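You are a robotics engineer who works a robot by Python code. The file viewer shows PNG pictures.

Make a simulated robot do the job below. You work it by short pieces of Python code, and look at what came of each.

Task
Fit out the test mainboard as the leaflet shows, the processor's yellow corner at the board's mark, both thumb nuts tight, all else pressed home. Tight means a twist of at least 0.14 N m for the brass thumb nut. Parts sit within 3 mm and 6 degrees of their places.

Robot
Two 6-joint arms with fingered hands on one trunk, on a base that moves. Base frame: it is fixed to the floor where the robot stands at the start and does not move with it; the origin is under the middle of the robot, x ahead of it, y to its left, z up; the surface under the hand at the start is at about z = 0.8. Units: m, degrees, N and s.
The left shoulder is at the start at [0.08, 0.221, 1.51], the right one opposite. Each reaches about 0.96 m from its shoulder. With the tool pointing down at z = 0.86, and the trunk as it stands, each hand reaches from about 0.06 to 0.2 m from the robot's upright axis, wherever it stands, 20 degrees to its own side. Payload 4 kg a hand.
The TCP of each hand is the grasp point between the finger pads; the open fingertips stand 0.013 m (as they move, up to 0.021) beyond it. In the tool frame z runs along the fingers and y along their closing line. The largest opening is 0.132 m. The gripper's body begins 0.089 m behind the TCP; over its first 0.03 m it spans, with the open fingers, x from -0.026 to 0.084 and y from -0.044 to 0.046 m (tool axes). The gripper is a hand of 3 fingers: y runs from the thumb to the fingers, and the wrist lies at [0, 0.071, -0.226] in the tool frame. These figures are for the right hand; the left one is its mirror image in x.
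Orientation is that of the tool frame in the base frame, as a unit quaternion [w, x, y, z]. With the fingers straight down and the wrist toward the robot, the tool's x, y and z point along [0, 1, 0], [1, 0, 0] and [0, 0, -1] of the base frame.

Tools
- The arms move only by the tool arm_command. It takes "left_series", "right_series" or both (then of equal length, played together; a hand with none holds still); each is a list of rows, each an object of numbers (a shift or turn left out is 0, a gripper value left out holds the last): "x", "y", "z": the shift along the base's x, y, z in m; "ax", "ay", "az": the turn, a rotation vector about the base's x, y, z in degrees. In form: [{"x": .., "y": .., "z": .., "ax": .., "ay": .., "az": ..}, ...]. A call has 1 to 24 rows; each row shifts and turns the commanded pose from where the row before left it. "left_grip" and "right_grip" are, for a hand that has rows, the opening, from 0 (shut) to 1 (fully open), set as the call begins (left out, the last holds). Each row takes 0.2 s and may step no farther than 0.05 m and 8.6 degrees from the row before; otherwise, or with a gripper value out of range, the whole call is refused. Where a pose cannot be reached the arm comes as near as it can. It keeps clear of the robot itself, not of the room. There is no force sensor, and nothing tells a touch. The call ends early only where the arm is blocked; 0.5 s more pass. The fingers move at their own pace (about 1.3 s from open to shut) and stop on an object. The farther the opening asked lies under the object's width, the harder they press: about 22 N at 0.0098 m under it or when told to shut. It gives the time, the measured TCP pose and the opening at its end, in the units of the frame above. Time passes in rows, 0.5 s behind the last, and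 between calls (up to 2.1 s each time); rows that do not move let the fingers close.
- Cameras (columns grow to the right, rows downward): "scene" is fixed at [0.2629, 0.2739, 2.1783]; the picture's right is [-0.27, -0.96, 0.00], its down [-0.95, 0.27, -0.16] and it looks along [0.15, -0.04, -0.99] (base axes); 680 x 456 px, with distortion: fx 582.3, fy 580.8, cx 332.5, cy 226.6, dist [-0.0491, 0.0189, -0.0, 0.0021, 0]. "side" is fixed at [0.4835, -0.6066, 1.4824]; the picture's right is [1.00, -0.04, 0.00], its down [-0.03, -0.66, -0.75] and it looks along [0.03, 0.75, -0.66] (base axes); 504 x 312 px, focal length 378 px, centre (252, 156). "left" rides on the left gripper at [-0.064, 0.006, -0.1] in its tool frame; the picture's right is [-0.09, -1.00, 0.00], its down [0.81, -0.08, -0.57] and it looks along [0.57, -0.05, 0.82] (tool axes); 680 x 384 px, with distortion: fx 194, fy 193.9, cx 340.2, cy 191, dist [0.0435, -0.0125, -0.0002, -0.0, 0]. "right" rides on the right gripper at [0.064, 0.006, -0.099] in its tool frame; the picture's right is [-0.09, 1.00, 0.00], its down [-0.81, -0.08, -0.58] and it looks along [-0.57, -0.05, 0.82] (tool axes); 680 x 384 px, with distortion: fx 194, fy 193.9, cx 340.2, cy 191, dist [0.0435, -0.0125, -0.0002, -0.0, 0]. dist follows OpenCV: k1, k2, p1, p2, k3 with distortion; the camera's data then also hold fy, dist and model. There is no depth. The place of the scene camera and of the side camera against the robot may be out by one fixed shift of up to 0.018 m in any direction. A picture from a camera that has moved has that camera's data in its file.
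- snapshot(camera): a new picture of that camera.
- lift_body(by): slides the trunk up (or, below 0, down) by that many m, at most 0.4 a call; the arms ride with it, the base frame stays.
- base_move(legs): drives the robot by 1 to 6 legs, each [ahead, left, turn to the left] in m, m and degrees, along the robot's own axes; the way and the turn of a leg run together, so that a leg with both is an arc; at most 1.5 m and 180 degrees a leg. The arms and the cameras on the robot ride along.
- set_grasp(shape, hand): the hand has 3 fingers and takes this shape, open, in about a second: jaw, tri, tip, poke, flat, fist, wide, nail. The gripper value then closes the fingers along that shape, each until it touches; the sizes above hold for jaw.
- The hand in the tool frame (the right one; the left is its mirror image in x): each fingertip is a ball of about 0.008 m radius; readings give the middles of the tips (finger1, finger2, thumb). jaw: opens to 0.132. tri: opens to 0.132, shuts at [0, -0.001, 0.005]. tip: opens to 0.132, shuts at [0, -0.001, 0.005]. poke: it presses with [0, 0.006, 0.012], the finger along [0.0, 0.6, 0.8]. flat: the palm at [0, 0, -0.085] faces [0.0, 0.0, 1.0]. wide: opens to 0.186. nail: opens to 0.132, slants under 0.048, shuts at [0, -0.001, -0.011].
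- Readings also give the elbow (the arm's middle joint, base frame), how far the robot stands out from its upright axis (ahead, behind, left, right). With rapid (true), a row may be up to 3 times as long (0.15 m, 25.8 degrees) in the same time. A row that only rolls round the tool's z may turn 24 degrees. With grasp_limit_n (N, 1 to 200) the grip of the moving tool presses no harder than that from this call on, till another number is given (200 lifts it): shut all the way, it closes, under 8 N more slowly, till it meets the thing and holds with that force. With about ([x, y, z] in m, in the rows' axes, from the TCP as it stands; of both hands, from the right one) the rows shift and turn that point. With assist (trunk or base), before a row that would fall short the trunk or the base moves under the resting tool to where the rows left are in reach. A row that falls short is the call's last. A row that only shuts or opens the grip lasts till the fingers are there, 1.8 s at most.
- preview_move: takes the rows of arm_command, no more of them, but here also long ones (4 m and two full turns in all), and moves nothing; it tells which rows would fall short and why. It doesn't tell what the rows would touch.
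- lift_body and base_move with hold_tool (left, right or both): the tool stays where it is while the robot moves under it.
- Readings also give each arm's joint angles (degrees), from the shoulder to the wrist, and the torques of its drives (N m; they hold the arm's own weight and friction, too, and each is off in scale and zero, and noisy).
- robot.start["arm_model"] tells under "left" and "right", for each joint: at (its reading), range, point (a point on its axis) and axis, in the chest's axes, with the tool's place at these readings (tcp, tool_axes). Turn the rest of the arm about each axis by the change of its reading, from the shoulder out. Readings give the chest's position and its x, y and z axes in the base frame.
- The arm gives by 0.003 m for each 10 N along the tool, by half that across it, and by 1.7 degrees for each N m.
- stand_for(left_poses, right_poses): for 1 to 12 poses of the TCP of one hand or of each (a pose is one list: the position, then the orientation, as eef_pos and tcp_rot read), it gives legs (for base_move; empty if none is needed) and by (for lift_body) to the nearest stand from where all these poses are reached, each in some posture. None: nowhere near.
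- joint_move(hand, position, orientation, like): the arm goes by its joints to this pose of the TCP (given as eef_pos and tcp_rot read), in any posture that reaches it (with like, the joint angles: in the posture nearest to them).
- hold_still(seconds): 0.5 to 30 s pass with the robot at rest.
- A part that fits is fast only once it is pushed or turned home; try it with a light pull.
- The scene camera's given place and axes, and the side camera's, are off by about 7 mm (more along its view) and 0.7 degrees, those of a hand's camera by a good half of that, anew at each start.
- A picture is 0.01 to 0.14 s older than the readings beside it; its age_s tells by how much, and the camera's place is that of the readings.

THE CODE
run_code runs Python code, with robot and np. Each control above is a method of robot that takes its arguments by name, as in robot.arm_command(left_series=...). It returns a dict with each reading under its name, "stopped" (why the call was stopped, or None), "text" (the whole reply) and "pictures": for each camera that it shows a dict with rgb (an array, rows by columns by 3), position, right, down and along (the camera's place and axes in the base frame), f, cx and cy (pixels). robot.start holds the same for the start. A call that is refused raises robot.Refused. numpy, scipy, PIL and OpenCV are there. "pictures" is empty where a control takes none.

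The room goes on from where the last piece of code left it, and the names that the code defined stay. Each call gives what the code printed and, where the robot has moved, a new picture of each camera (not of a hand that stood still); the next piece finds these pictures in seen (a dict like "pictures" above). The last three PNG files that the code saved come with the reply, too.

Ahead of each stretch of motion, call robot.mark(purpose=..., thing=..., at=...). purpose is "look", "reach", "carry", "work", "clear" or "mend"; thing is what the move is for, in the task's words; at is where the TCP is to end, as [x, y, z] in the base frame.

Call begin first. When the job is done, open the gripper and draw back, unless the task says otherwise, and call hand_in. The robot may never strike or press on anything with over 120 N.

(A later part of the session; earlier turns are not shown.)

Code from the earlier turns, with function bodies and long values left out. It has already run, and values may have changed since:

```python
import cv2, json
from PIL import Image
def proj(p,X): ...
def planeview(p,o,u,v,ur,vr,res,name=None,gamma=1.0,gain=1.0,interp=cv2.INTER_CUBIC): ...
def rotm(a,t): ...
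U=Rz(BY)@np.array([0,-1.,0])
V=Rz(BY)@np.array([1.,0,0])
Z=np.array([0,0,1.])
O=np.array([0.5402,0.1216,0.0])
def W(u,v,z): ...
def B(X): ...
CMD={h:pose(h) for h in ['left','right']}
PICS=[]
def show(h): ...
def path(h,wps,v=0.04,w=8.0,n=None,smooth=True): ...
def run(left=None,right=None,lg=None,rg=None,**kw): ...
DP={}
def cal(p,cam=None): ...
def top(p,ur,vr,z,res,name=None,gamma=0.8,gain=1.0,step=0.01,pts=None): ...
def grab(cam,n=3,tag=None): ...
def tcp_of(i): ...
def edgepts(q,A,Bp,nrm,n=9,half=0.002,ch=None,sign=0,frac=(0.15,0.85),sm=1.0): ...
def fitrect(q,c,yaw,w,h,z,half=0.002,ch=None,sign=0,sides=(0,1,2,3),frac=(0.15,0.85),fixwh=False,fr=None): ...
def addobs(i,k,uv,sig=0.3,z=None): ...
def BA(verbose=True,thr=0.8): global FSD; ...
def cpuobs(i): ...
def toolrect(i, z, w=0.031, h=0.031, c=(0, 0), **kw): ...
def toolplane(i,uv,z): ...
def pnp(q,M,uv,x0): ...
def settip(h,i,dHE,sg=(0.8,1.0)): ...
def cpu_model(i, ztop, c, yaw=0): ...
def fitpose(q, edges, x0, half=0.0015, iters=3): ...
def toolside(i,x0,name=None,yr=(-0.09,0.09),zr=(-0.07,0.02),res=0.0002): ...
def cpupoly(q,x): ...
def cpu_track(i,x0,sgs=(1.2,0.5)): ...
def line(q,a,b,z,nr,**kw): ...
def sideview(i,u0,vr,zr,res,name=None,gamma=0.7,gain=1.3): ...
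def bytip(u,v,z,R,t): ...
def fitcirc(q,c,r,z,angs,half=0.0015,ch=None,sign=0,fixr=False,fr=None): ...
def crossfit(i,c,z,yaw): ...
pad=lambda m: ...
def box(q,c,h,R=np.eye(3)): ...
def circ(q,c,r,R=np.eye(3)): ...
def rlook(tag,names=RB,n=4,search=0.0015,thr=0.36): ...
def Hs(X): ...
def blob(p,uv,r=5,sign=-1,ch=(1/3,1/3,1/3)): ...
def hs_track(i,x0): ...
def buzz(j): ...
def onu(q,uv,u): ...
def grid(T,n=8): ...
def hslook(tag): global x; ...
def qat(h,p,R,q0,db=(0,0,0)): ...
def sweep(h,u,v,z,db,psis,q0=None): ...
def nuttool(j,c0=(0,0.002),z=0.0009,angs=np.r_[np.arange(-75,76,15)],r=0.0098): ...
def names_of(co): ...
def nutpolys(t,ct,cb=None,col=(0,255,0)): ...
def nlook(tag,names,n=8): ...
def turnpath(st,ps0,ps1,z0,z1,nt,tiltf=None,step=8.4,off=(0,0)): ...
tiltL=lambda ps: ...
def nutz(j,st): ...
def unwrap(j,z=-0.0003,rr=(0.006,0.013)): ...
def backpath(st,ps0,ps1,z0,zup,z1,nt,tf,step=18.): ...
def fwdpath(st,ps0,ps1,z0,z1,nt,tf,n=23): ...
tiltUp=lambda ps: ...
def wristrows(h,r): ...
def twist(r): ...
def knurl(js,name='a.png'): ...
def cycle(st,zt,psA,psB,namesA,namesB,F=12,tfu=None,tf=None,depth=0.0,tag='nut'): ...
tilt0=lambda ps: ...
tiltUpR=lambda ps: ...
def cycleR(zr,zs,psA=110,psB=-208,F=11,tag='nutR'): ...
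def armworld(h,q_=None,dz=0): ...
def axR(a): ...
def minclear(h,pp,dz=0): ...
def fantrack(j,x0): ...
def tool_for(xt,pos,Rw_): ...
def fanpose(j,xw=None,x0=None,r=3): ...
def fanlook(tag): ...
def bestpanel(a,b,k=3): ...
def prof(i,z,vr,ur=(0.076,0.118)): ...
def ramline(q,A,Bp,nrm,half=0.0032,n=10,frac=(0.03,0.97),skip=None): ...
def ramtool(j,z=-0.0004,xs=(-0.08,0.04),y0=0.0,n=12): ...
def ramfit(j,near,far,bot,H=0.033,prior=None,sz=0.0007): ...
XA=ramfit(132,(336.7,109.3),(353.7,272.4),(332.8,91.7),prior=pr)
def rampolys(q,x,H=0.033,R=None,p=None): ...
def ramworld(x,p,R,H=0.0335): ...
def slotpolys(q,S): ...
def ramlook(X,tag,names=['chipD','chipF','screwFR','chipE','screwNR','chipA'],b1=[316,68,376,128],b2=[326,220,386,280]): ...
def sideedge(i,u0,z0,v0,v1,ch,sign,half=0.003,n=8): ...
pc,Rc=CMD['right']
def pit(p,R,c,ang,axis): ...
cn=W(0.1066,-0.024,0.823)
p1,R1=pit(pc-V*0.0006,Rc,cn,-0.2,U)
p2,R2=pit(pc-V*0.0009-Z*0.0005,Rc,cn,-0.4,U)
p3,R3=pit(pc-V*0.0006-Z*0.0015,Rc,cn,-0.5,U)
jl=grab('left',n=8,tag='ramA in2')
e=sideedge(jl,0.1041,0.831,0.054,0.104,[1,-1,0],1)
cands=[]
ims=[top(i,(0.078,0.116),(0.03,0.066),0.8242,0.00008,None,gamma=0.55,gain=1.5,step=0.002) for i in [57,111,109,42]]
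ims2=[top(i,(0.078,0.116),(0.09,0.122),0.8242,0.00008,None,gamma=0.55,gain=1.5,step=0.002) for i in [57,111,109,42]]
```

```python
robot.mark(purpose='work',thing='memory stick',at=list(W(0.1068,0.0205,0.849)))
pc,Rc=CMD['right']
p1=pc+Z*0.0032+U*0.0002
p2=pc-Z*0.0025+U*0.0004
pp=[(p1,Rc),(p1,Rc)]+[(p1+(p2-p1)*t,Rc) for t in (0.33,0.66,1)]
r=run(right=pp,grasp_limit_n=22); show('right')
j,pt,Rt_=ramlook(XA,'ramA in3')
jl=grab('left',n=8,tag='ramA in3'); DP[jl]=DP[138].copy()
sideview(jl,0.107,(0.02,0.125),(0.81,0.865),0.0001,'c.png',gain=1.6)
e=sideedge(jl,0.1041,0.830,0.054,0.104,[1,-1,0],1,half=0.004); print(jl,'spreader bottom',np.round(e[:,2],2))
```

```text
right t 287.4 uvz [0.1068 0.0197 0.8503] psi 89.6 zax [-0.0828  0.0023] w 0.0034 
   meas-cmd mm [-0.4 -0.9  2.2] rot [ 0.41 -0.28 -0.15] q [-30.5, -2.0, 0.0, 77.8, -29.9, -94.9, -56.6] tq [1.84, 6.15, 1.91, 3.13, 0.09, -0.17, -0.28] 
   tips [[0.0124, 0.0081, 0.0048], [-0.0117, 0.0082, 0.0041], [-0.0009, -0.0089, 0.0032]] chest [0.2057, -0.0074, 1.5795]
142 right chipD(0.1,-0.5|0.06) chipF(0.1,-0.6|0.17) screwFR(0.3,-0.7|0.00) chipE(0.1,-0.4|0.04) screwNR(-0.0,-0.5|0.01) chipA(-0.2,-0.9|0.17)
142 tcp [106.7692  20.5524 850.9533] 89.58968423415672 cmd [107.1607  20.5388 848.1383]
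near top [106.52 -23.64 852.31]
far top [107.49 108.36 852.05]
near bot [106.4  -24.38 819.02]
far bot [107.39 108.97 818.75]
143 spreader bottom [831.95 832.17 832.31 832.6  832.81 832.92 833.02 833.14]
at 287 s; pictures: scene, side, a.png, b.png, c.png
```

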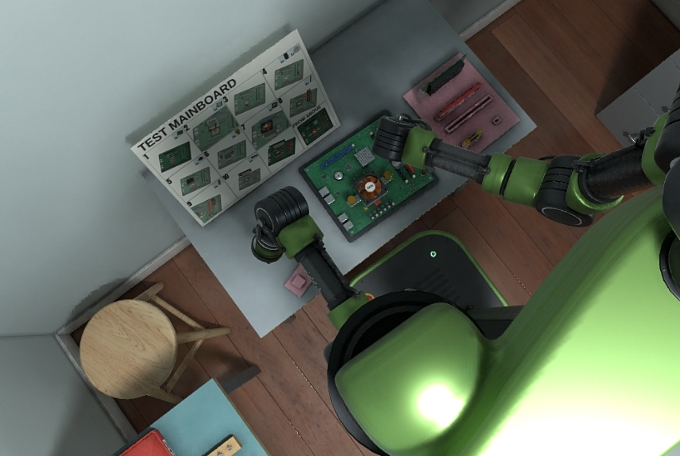

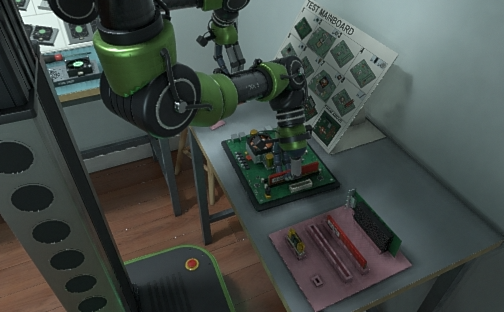

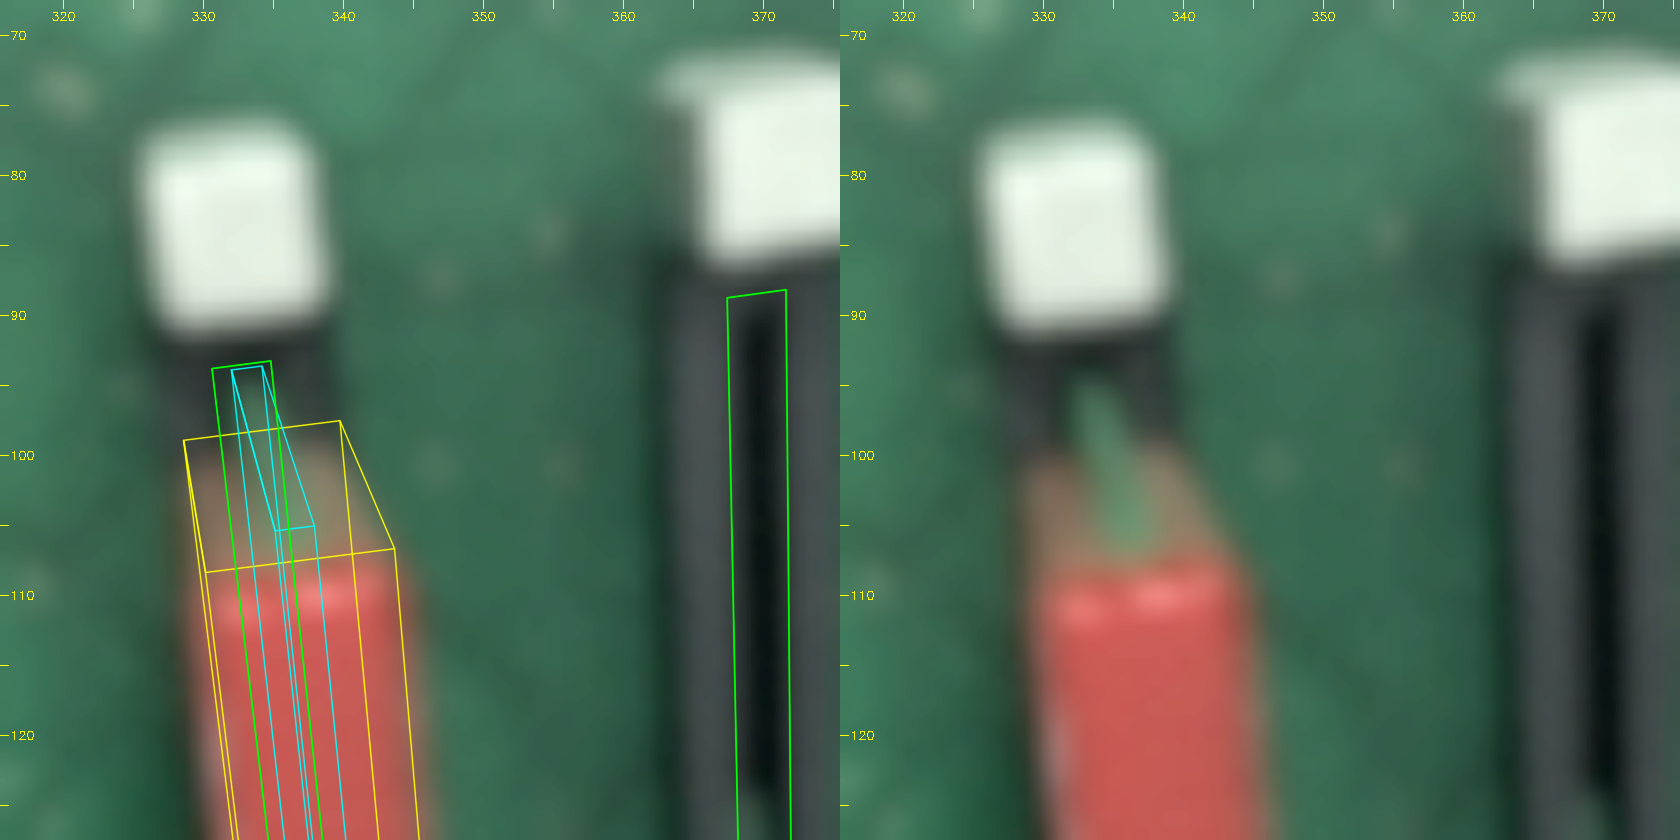

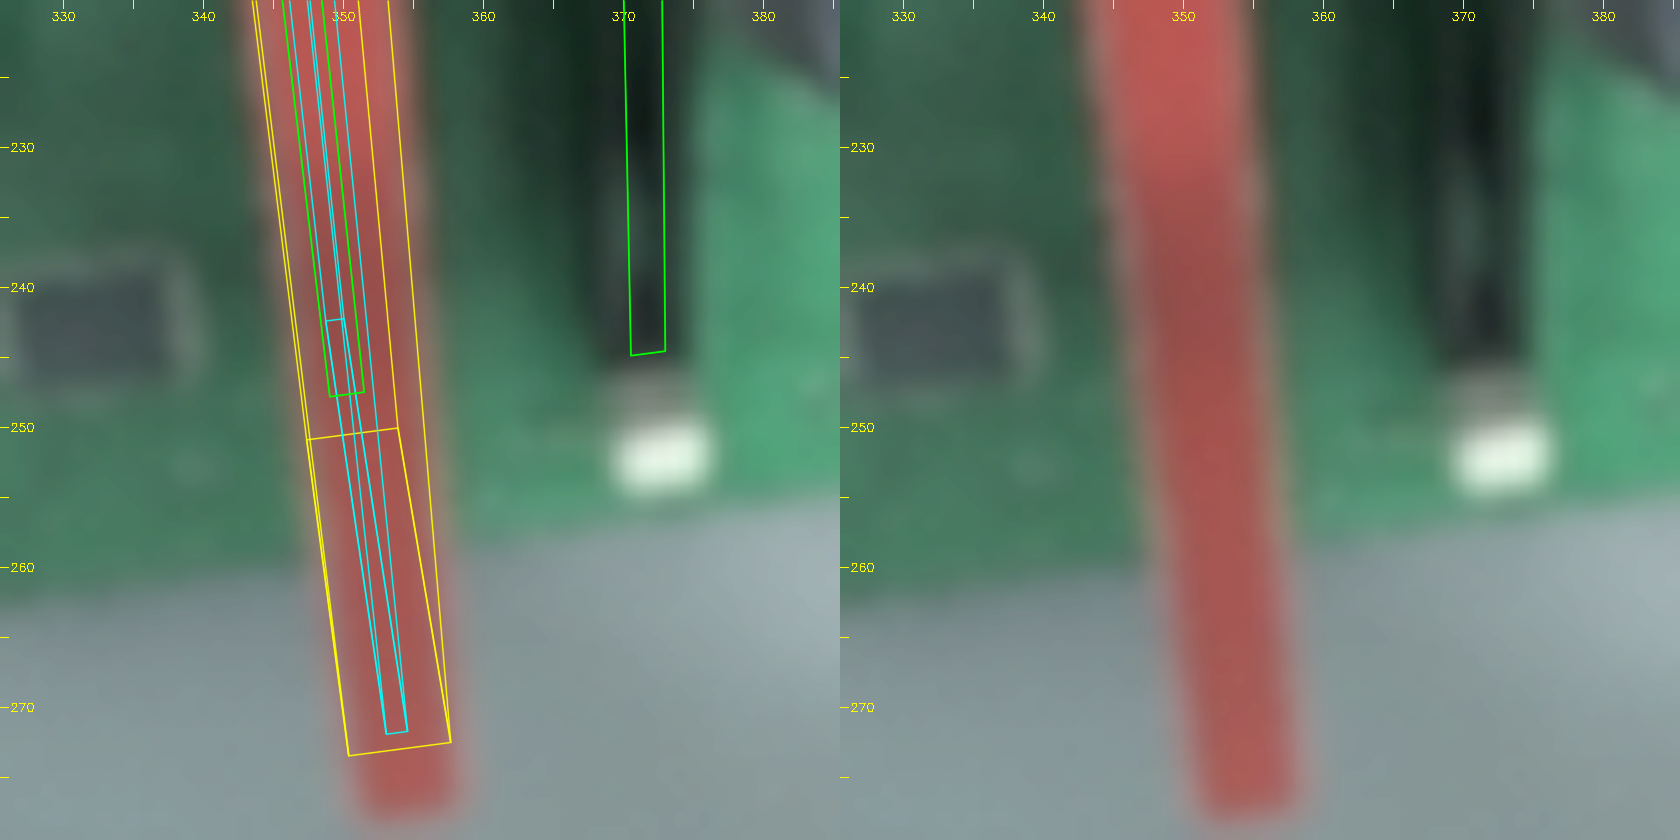

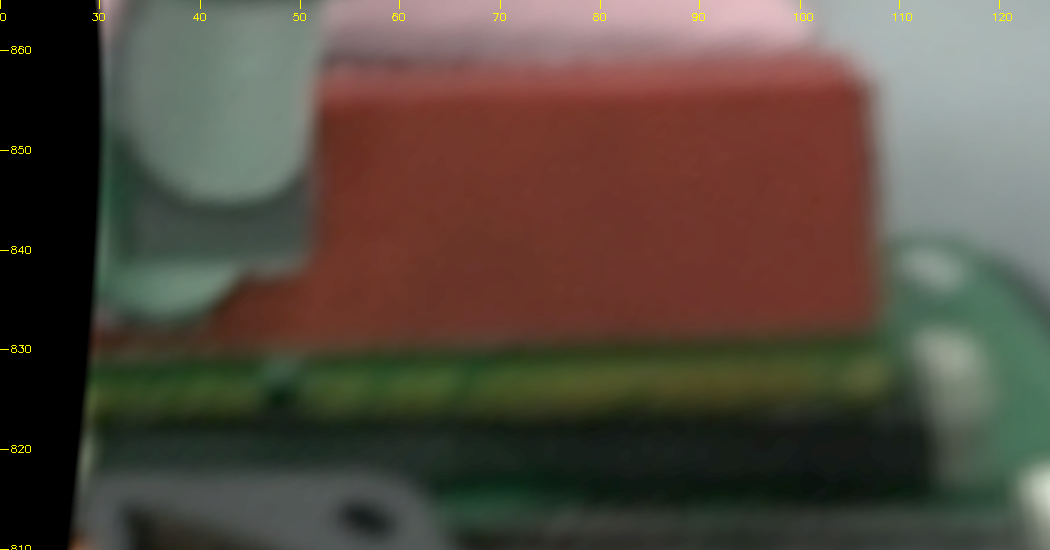

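```python
robot.mark(purpose='mend',thing='memory stick',at=list(W(0.1068,0.0208,0.8535)))
pc,Rc=CMD['right']
p1=pc+Z*0.0050+V*0.0002-U*0.0003
p2,R2=pit(p1,Rc,W(0.1066,0.0205,0.823),0.2,Z)
r=run(right=[((pc+p1)/2,Rc),(p2,R2)]); show('right')
j,pt,Rt_=ramlook(XA,'ramA unloaded')
def leftlook(tag,z0=0.831,u=0.107,name='c.png',ref=138):
    jl=grab('left',n=8,tag=tag); DP[jl]=DP[ref].copy()
    print('left pose drift mm',np.round((cal(jl)['position']-cal(ref)['position'])*1e3,2))
    for k in ['position','right','down','along']: PICS[jl][k]=np.array(PICS[ref][k]).copy()
    sideview(jl,u,(0.02,0.125),(0.81,0.865),0.0001,name,gain=1.6)
    e=sideedge(jl,u-0.0029,z0,0.054,0.104,[1,-1,0],1,half=0.0045); print(jl,'spreader bottom',np.round(e[:,2],2))
    return jl
jl=leftlook('ramA unloaded',0.833)
for i in [141,143]:
    print(i,np.round((cal(i)['position']-cal(138)['position'])*1e3,2))
```

```text
right t 288.3 uvz [0.107  0.0216 0.8516] psi 90.1 zax [-0.0756 -0.0033] w 0.0033 
   meas-cmd mm [ 0.1  0.9 -1.5] rot [-0.08 -0.15  0.11] q [-30.7, -2.0, 0.0, 78.0, -30.2, -95.3, -57.0] tq [1.81, 8.93, 1.99, 7.09, -0.48, -1.1, -0.28] 
   tips [[0.0124, 0.0081, 0.0048], [-0.0117, 0.0082, 0.0041], [-0.0009, -0.0089, 0.0032]] chest [0.2076, -0.0071, 1.5787]
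144 right chipD(-0.3,0.2|0.05) chipF(-0.3,0.1|0.12) screwFR(-0.2,0.1|0.00) chipE(-0.2,0.7|0.05) screwNR(-0.2,0.1|0.01) chipA(-1.0,0.1|0.13)
144 tcp [106.9231  20.5797 851.5431] 90.00890963974871 cmd [106.8599  20.7397 853.1383]
near top [107.   -23.61 853.12]
far top [106.97 108.39 852.22]
near bot [107.11 -24.51 819.83]
far bot [107.08 108.84 818.91]
left pose drift mm [ 0.85  0.05 -0.5 ]
145 spreader bottom [832.14 832.37 832.56 832.62 833.08 833.17 833.68 834.16]
141 [-0.05 -0.05 -0.  ]
143 [-0.1  0.   0. ]
at 288 s; pictures: scene, side, a.png, b.png, c.png
```

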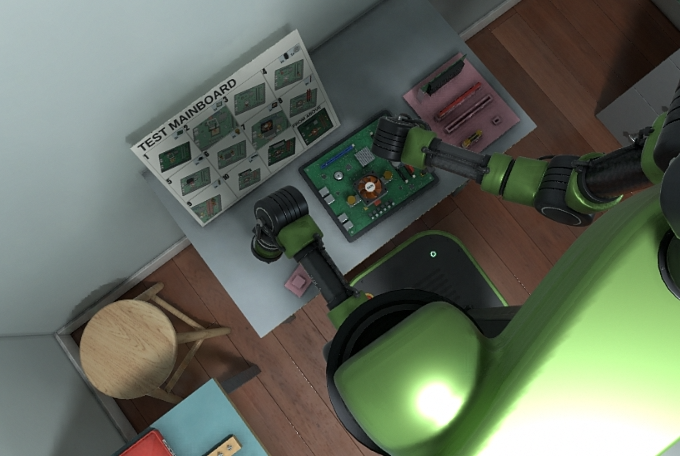

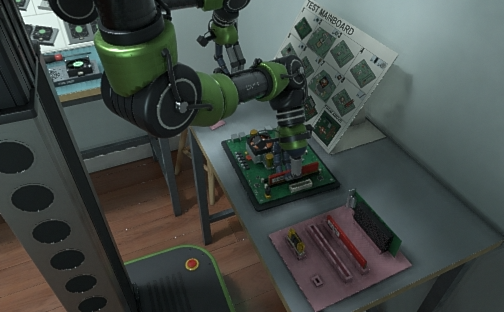

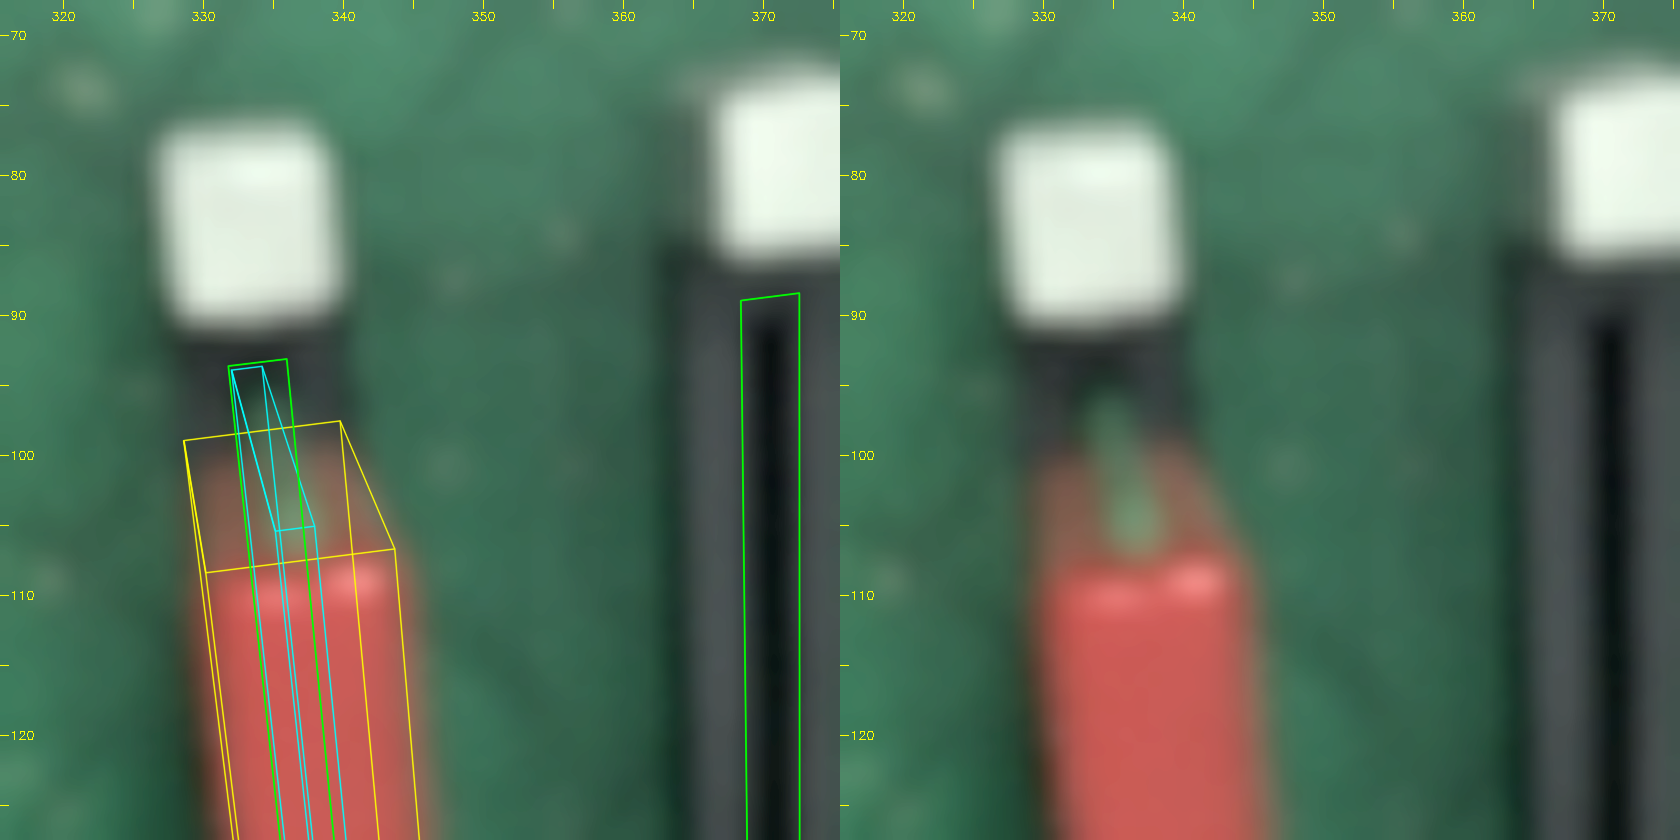

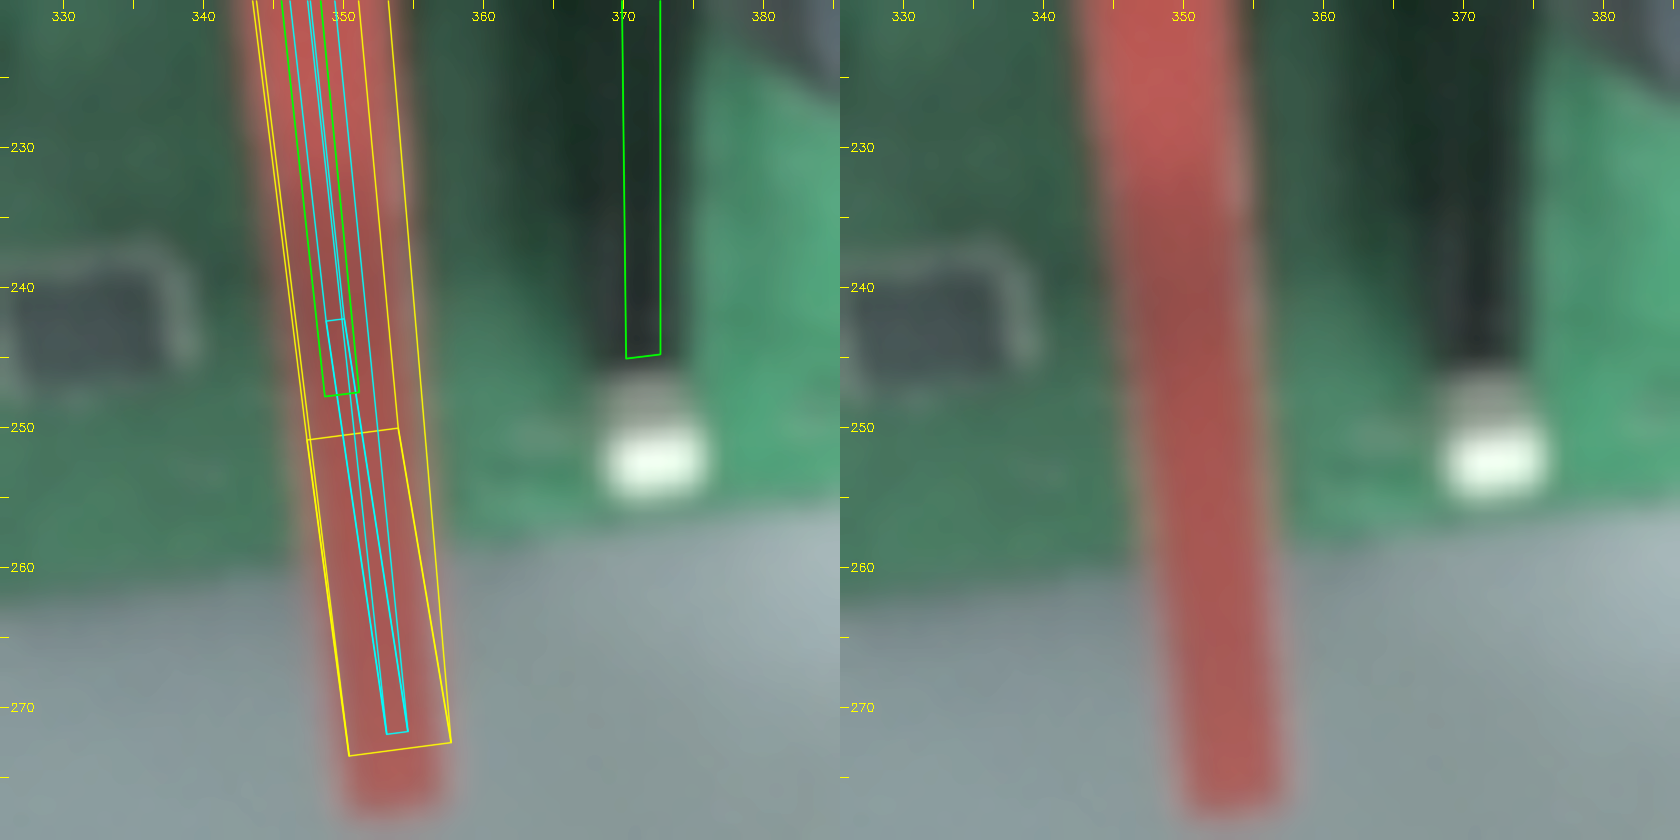

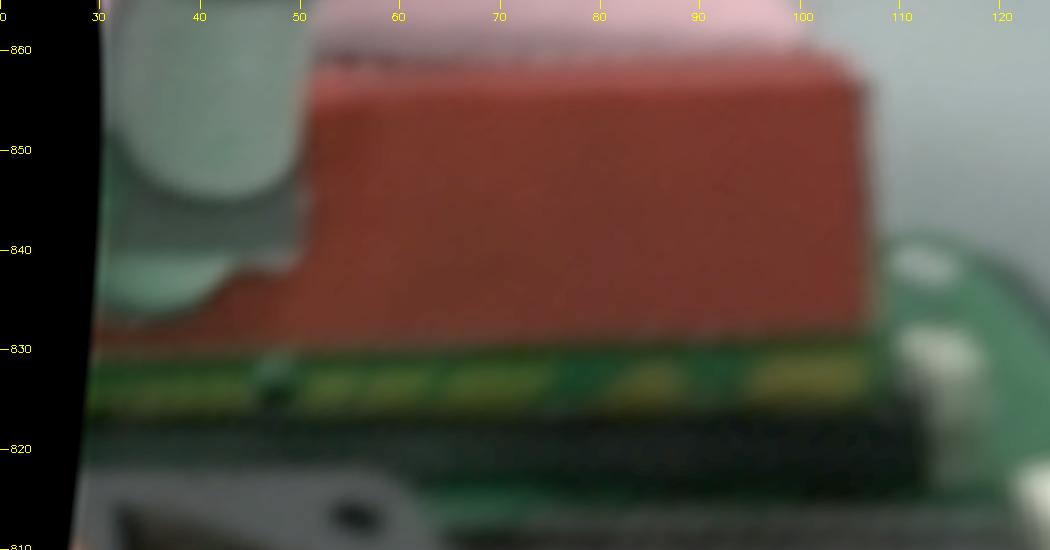

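```python
pc,Rc=CMD['right']
r=run(right=[(pc+Z*0.0013,Rc),(pc+Z*0.0026,Rc)]); show('right')
j,pt,Rt_=ramlook(XA,'ramA lifted bit')
jl=leftlook('ramA lifted bit',0.835)
```

```text
right t 289.1 uvz [0.1074 0.0207 0.8559] psi 89.9 zax [-0.0756 -0.0031] w 0.0033 
   meas-cmd mm [ 0.5 -0.1  0.2] rot [-0.08 -0.14 -0.11] q [-30.6, -2.1, 0.0, 78.6, -30.2, -95.8, -57.3] tq [1.97, 9.52, 2.37, 7.51, -0.62, -0.41, -0.29] 
   tips [[0.0124, 0.0081, 0.0048], [-0.0117, 0.0082, 0.0041], [-0.0009, -0.0089, 0.0032]] chest [0.2067, -0.0073, 1.5786]
146 right chipD(0.2,-0.3|0.05) chipF(0.4,-0.5|0.17) screwFR(0.7,0.2|0.01) chipE(0.6,0.6|0.16) screwNR(0.5,-0.4|0.01) chipA(-0.2,0.0|0.07)
146 tcp [107.0099  20.7365 855.4703] 89.90845727563135 cmd [106.8599  20.7397 855.7383]
near top [107.01 -23.45 857.04]
far top [107.21 108.55 856.15]
near bot [107.07 -24.35 823.75]
far bot [107.27 109.   822.84]
left pose drift mm [-0.95  0.2  -0.45]
147 spreader bottom [834.74 834.76 834.69 834.79 834.93 834.89 834.89 835.01]
at 289 s; pictures: scene, right, side, a.png, b.png, c.png
```

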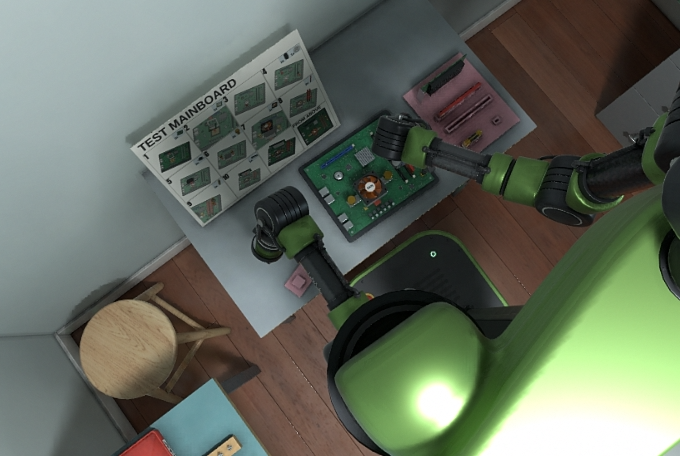

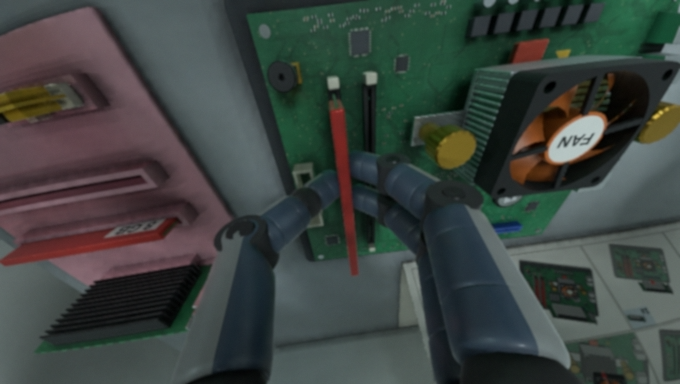

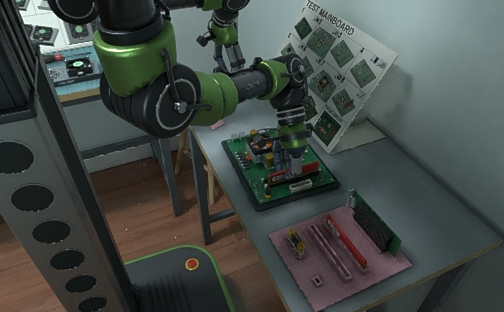

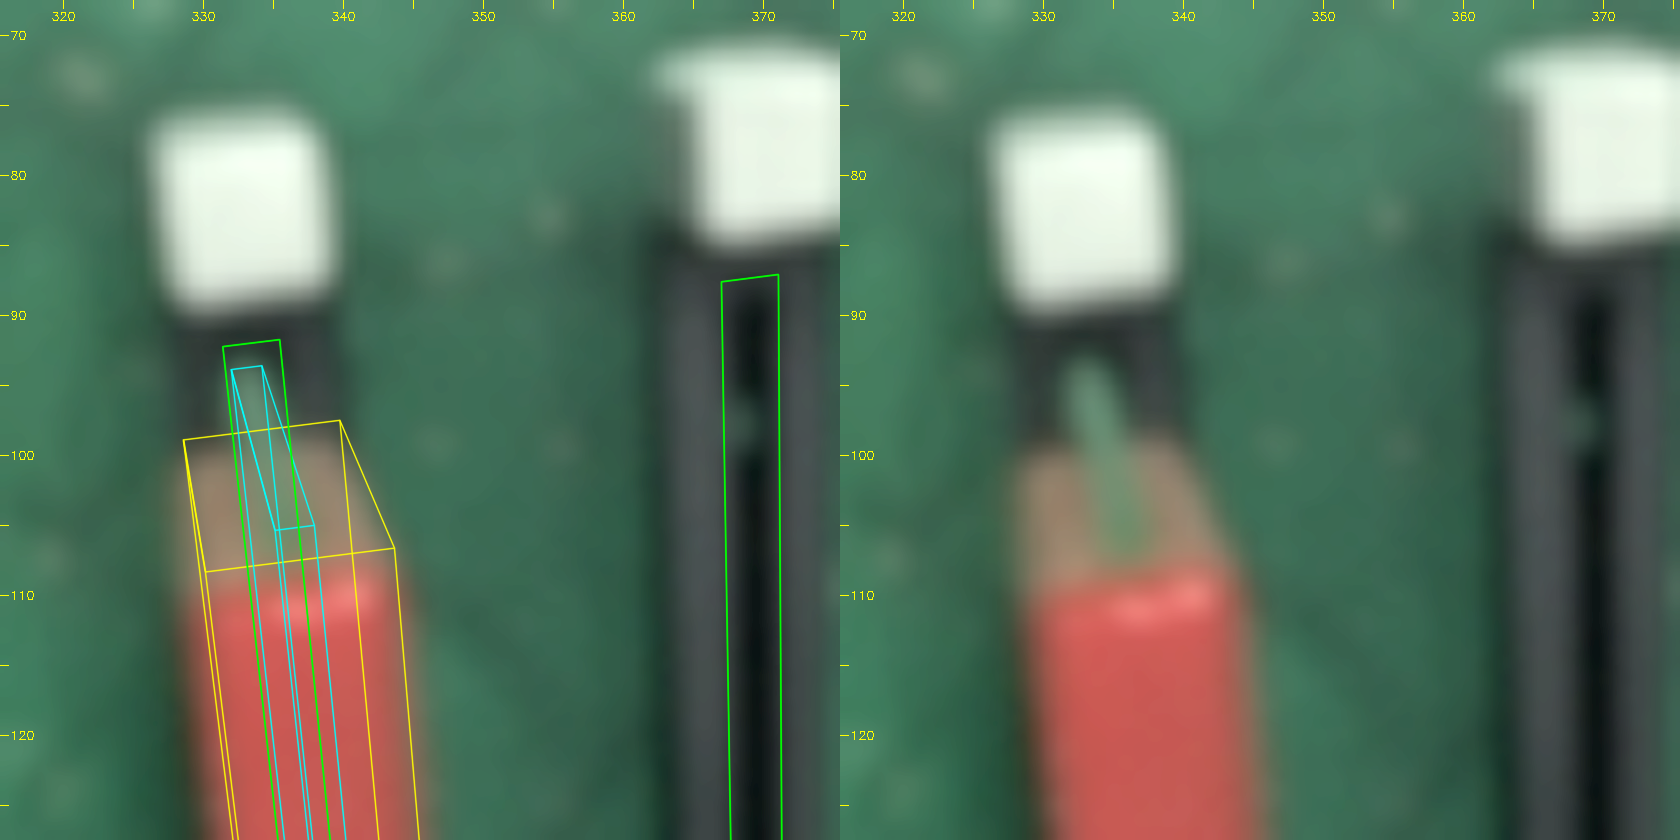

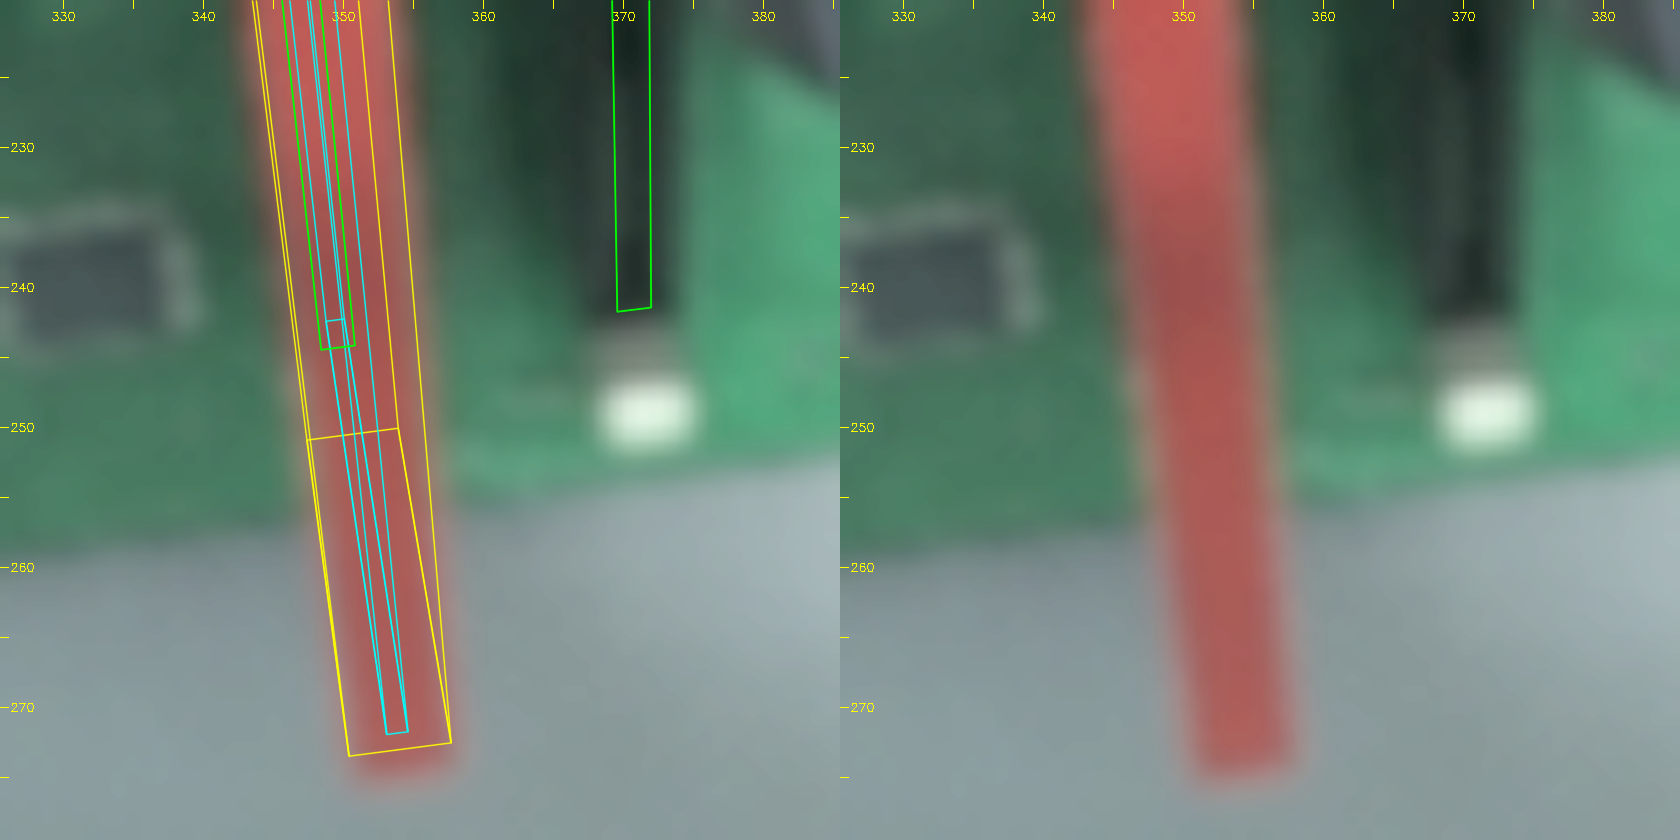

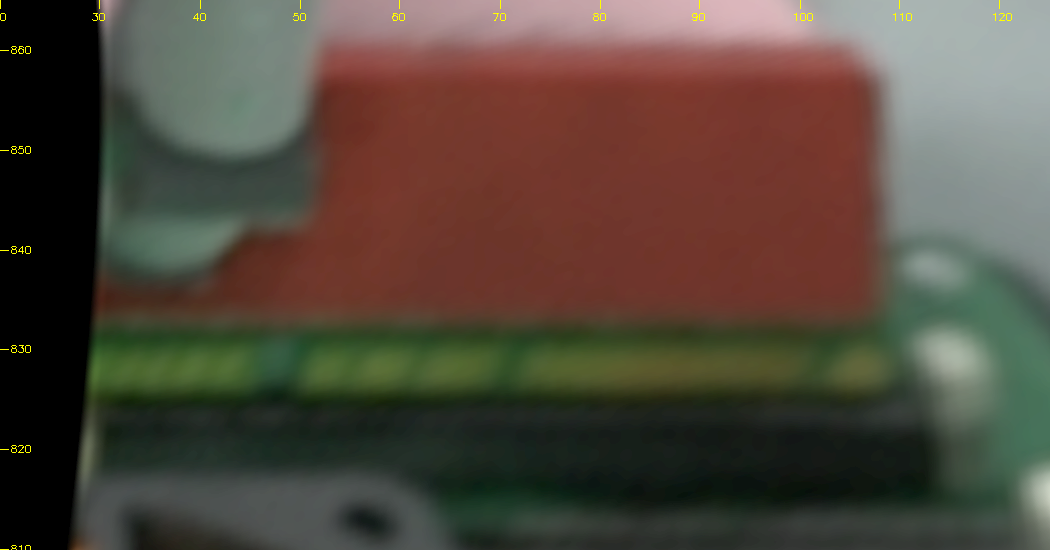

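```python
robot.mark(purpose='carry',thing='memory stick',at=list(W(0.1068,0.0208,0.8535)))
CMD['right']=(pt,Rt_); pc,Rc=CMD['right']
cn=W(0.107,-0.024,0.825)
p1,R1=pit(pc-U*0.0003+V*0.0001-Z*0.0005,Rc,cn,-1.3,U)
print(B(p1)*1e3)
r=run(right=path('right',[(p1,R1)],n=3,smooth=False)); show('right')
j,pt,Rt_=ramlook(XA,'ramA far dip')
def leftlook(tag,z0=0.831,u=0.107,name='c.png',ref=138):
    jl=grab('left',n=8,tag=tag); DP[jl]=DP[ref].copy()
    for k in ['position','right','down','along']: PICS[jl][k]=np.array(PICS[ref][k]).copy()
    # image drift from the static slot/latch region
    def patch(i): return planeview(cal(i),O+U*u,V,Z,(0.0,0.125),(0.78,0.822),0.0002,None,1,1).astype(np.float32).mean(2)[:,170:]
    wm=np.eye(2,3,dtype=np.float32); cv2.findTransformECC(patch(ref),patch(jl),wm,cv2.MOTION_TRANSLATION)
    dv,dz=wm[0,2]*0.2,-wm[1,2]*0.2
    sideview(jl,u,(0.02,0.125),(0.81,0.865),0.0001,name,gain=1.6)
    e=sideedge(jl,u-0.0029,z0,0.054,0.104,[1,-1,0],1,half=0.0045); k=np.polyfit(e[:,1],e[:,2]-dz,1)
    print(jl,'drift v %.2f z %.2f'%(dv,dz),'spreader bottom near %.2f mid %.2f far %.2f'%tuple(np.polyval(k,[-24,42.5,109])-np.array([-0.3,0,0.25])),np.round(e[:,2]-dz,2))
    return jl
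jl=leftlook('ramA far dip',0.833)
```

```text
[106.7099  21.5049 853.9454]
right t 290.0 uvz [0.1075 0.022  0.8531] psi 89.8 zax [-0.079  -0.0228] w 0.0033 
   meas-cmd mm [ 0.8  0.5 -0.8] rot [ 0.22 -0.1  -0.02] q [-30.3, -1.3, 0.0, 77.7, -29.7, -96.1, -58.1] tq [1.74, 10.45, 2.21, 6.32, -0.37, -0.35, -0.19] 
   tips [[0.0124, 0.0081, 0.0048], [-0.0117, 0.0082, 0.0041], [-0.0009, -0.0089, 0.0032]] chest [0.2067, -0.0072, 1.5786]
148 right chipD(1.0,0.0|0.07) chipF(0.8,0.0|0.12) screwFR(0.8,-1.5|0.00) chipE(0.8,-0.7|0.03) screwNR(0.5,0.1|0.01) chipA(1.3,-0.3|0.11)
148 tcp [106.6308  21.0148 854.1522] 89.83490514232943 cmd [106.7099  21.5049 853.9454]
near top [106.65 -23.13 856.56]
far top [106.81 108.82 853.18]
near bot [106.63 -24.66 823.28]
far bot [106.8  108.65 819.87]
149 drift v -0.05 z -0.14 spreader bottom near 833.33 mid 833.47 far 833.67 [833.65 833.62 833.59 833.59 833.78 833.75 833.65 834.1 ]
at 290 s; pictures: scene, side, a.png, b.png, c.png
```

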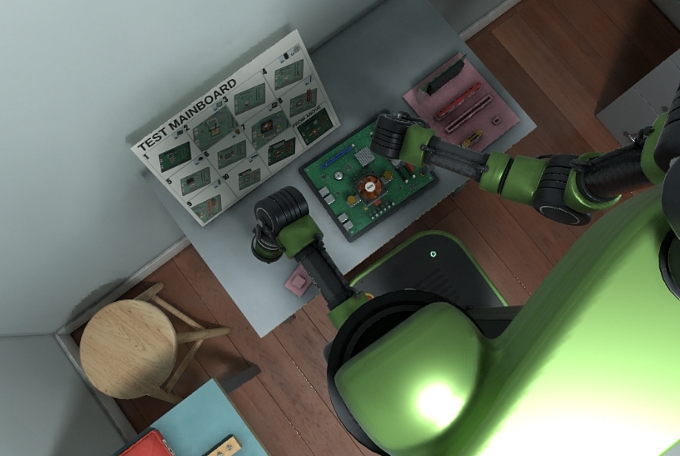

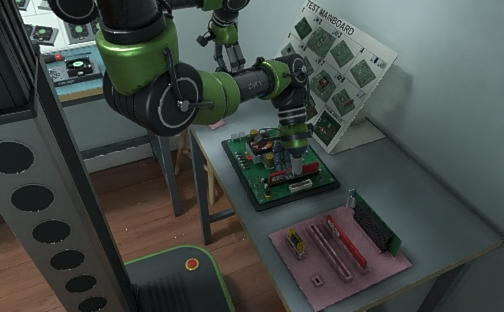

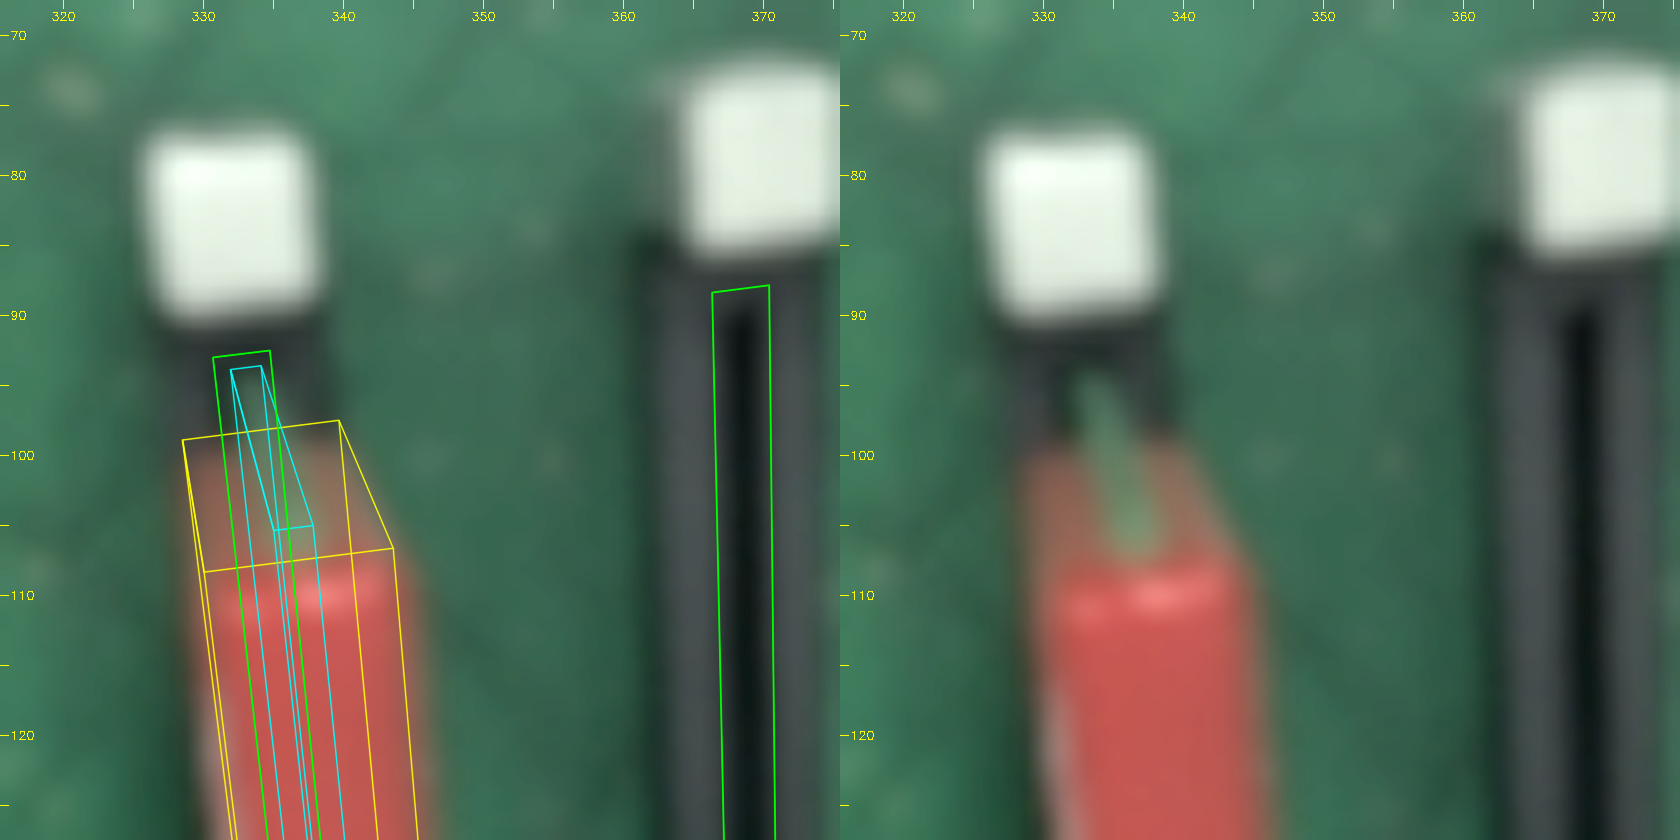

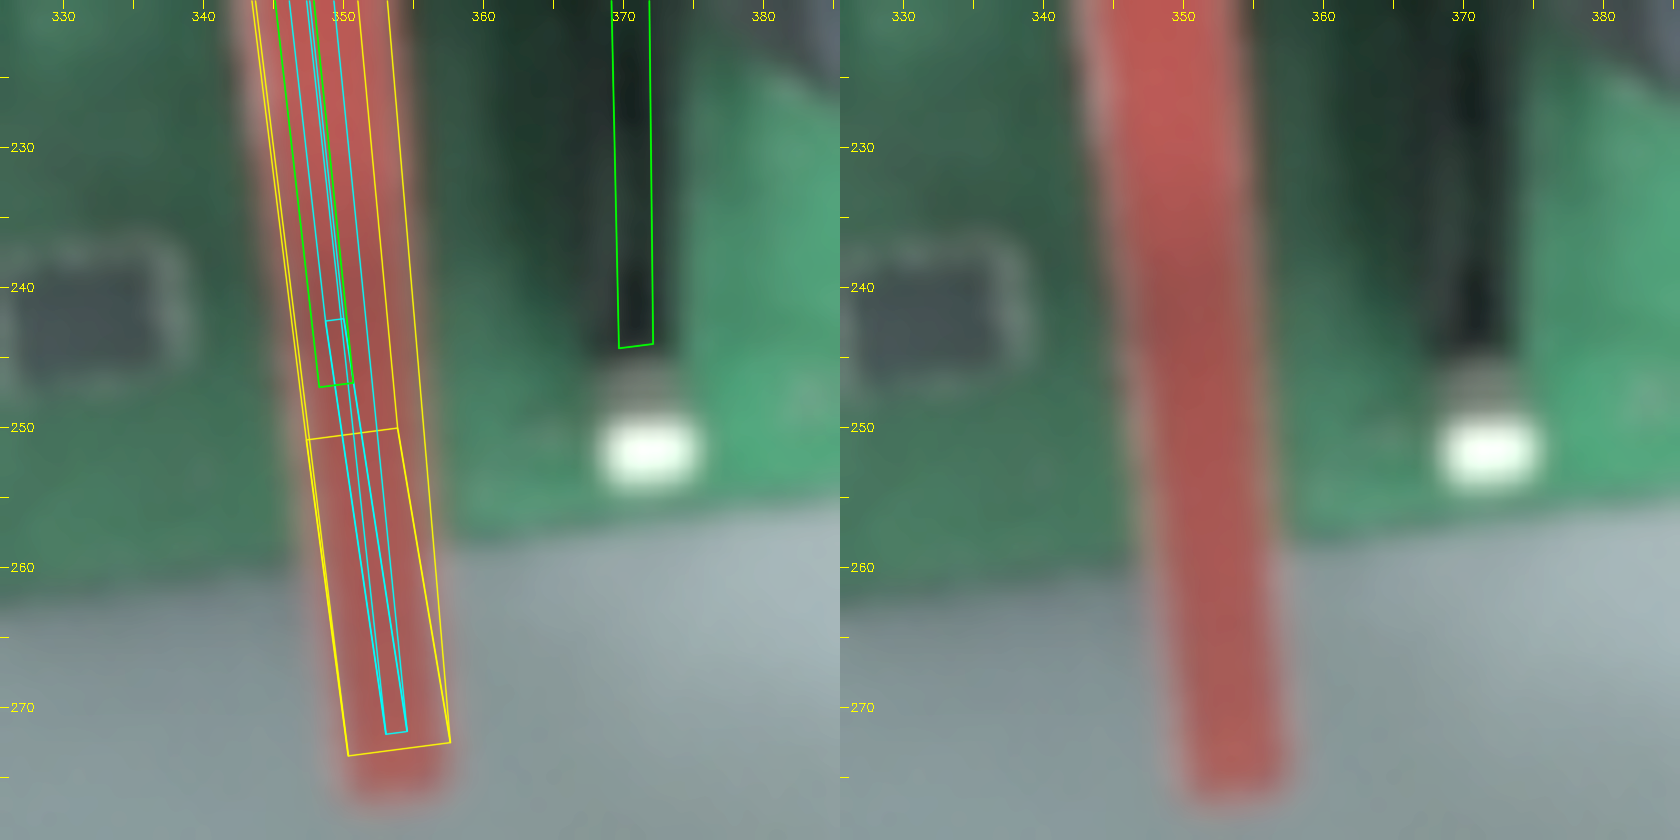

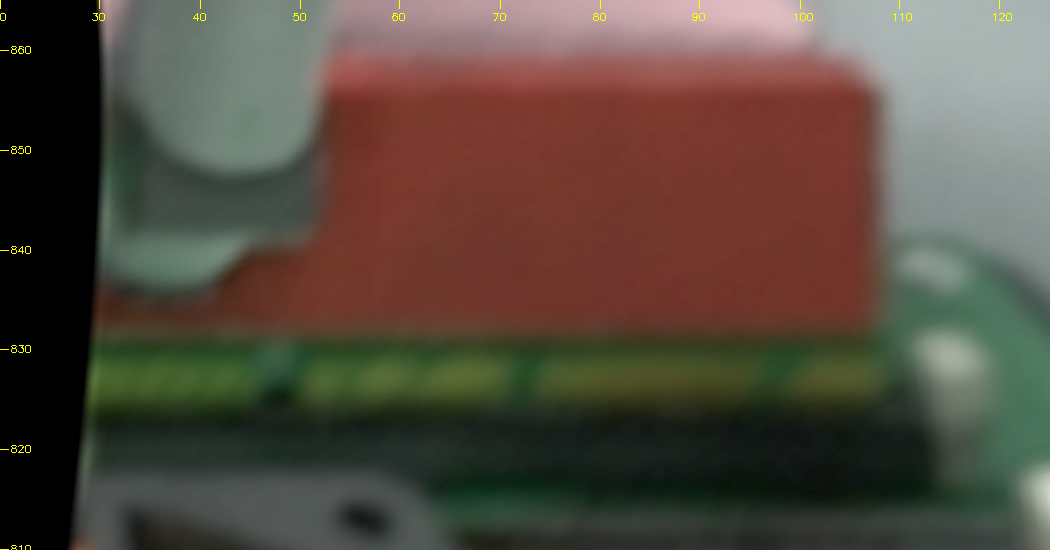

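```python
robot.mark(purpose='work',thing='memory stick',at=list(W(0.1068,0.021,0.849)))
pc,Rc=CMD['right']
p1,R1=pit(pc,Rc,pc,-1.3,U)
p1,R1=pit(p1,R1,p1,-0.15,Z)
p1=p1-Z*0.007+U*0.0002
r=run(right=path('right',[(p1,R1)],n=4,smooth=False)); show('right')
j,pt,Rt_=ramlook(XA,'ramA push')
jl=leftlook('ramA push',0.831)
```

```text
right t 291.1 uvz [0.1059 0.0228 0.8509] psi 89.5 zax [-0.0743 -0.0418] w 0.0033 
   meas-cmd mm [-1.   1.3  4. ] rot [ 0.02 -0.38 -0.05] q [-29.9, -0.2, 0.0, 75.6, -29.5, -96.2, -58.6] tq [1.97, 8.98, 2.35, 3.94, -0.2, 0.71, -0.04] 
   tips [[0.0124, 0.0081, 0.0048], [-0.0117, 0.0082, 0.0041], [-0.0009, -0.0089, 0.0032]] chest [0.2056, -0.007, 1.5783]
150 right chipD(-0.0,0.5|0.11) chipF(0.0,0.3|0.14) screwFR(0.2,0.4|0.00) chipE(0.1,0.8|0.06) screwNR(-0.0,0.4|0.01) chipA(-0.3,0.6|0.10)
150 tcp [106.5164  21.6064 850.8666] 89.68437365054922 cmd [106.9099  21.5049 846.9454]
near top [106.47 -22.48 854.22]
far top [106.8  109.37 848.01]
near bot [106.62 -24.72 820.99]
far bot [106.95 108.48 814.72]
151 drift v 0.53 z -0.22 spreader bottom near 829.87 mid 831.17 far 832.52 [831.46 831.64 831.76 831.92 832.19 832.32 832.37 832.72]
at 291 s; pictures: scene, right, side, a.png, b.png, c.png
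```

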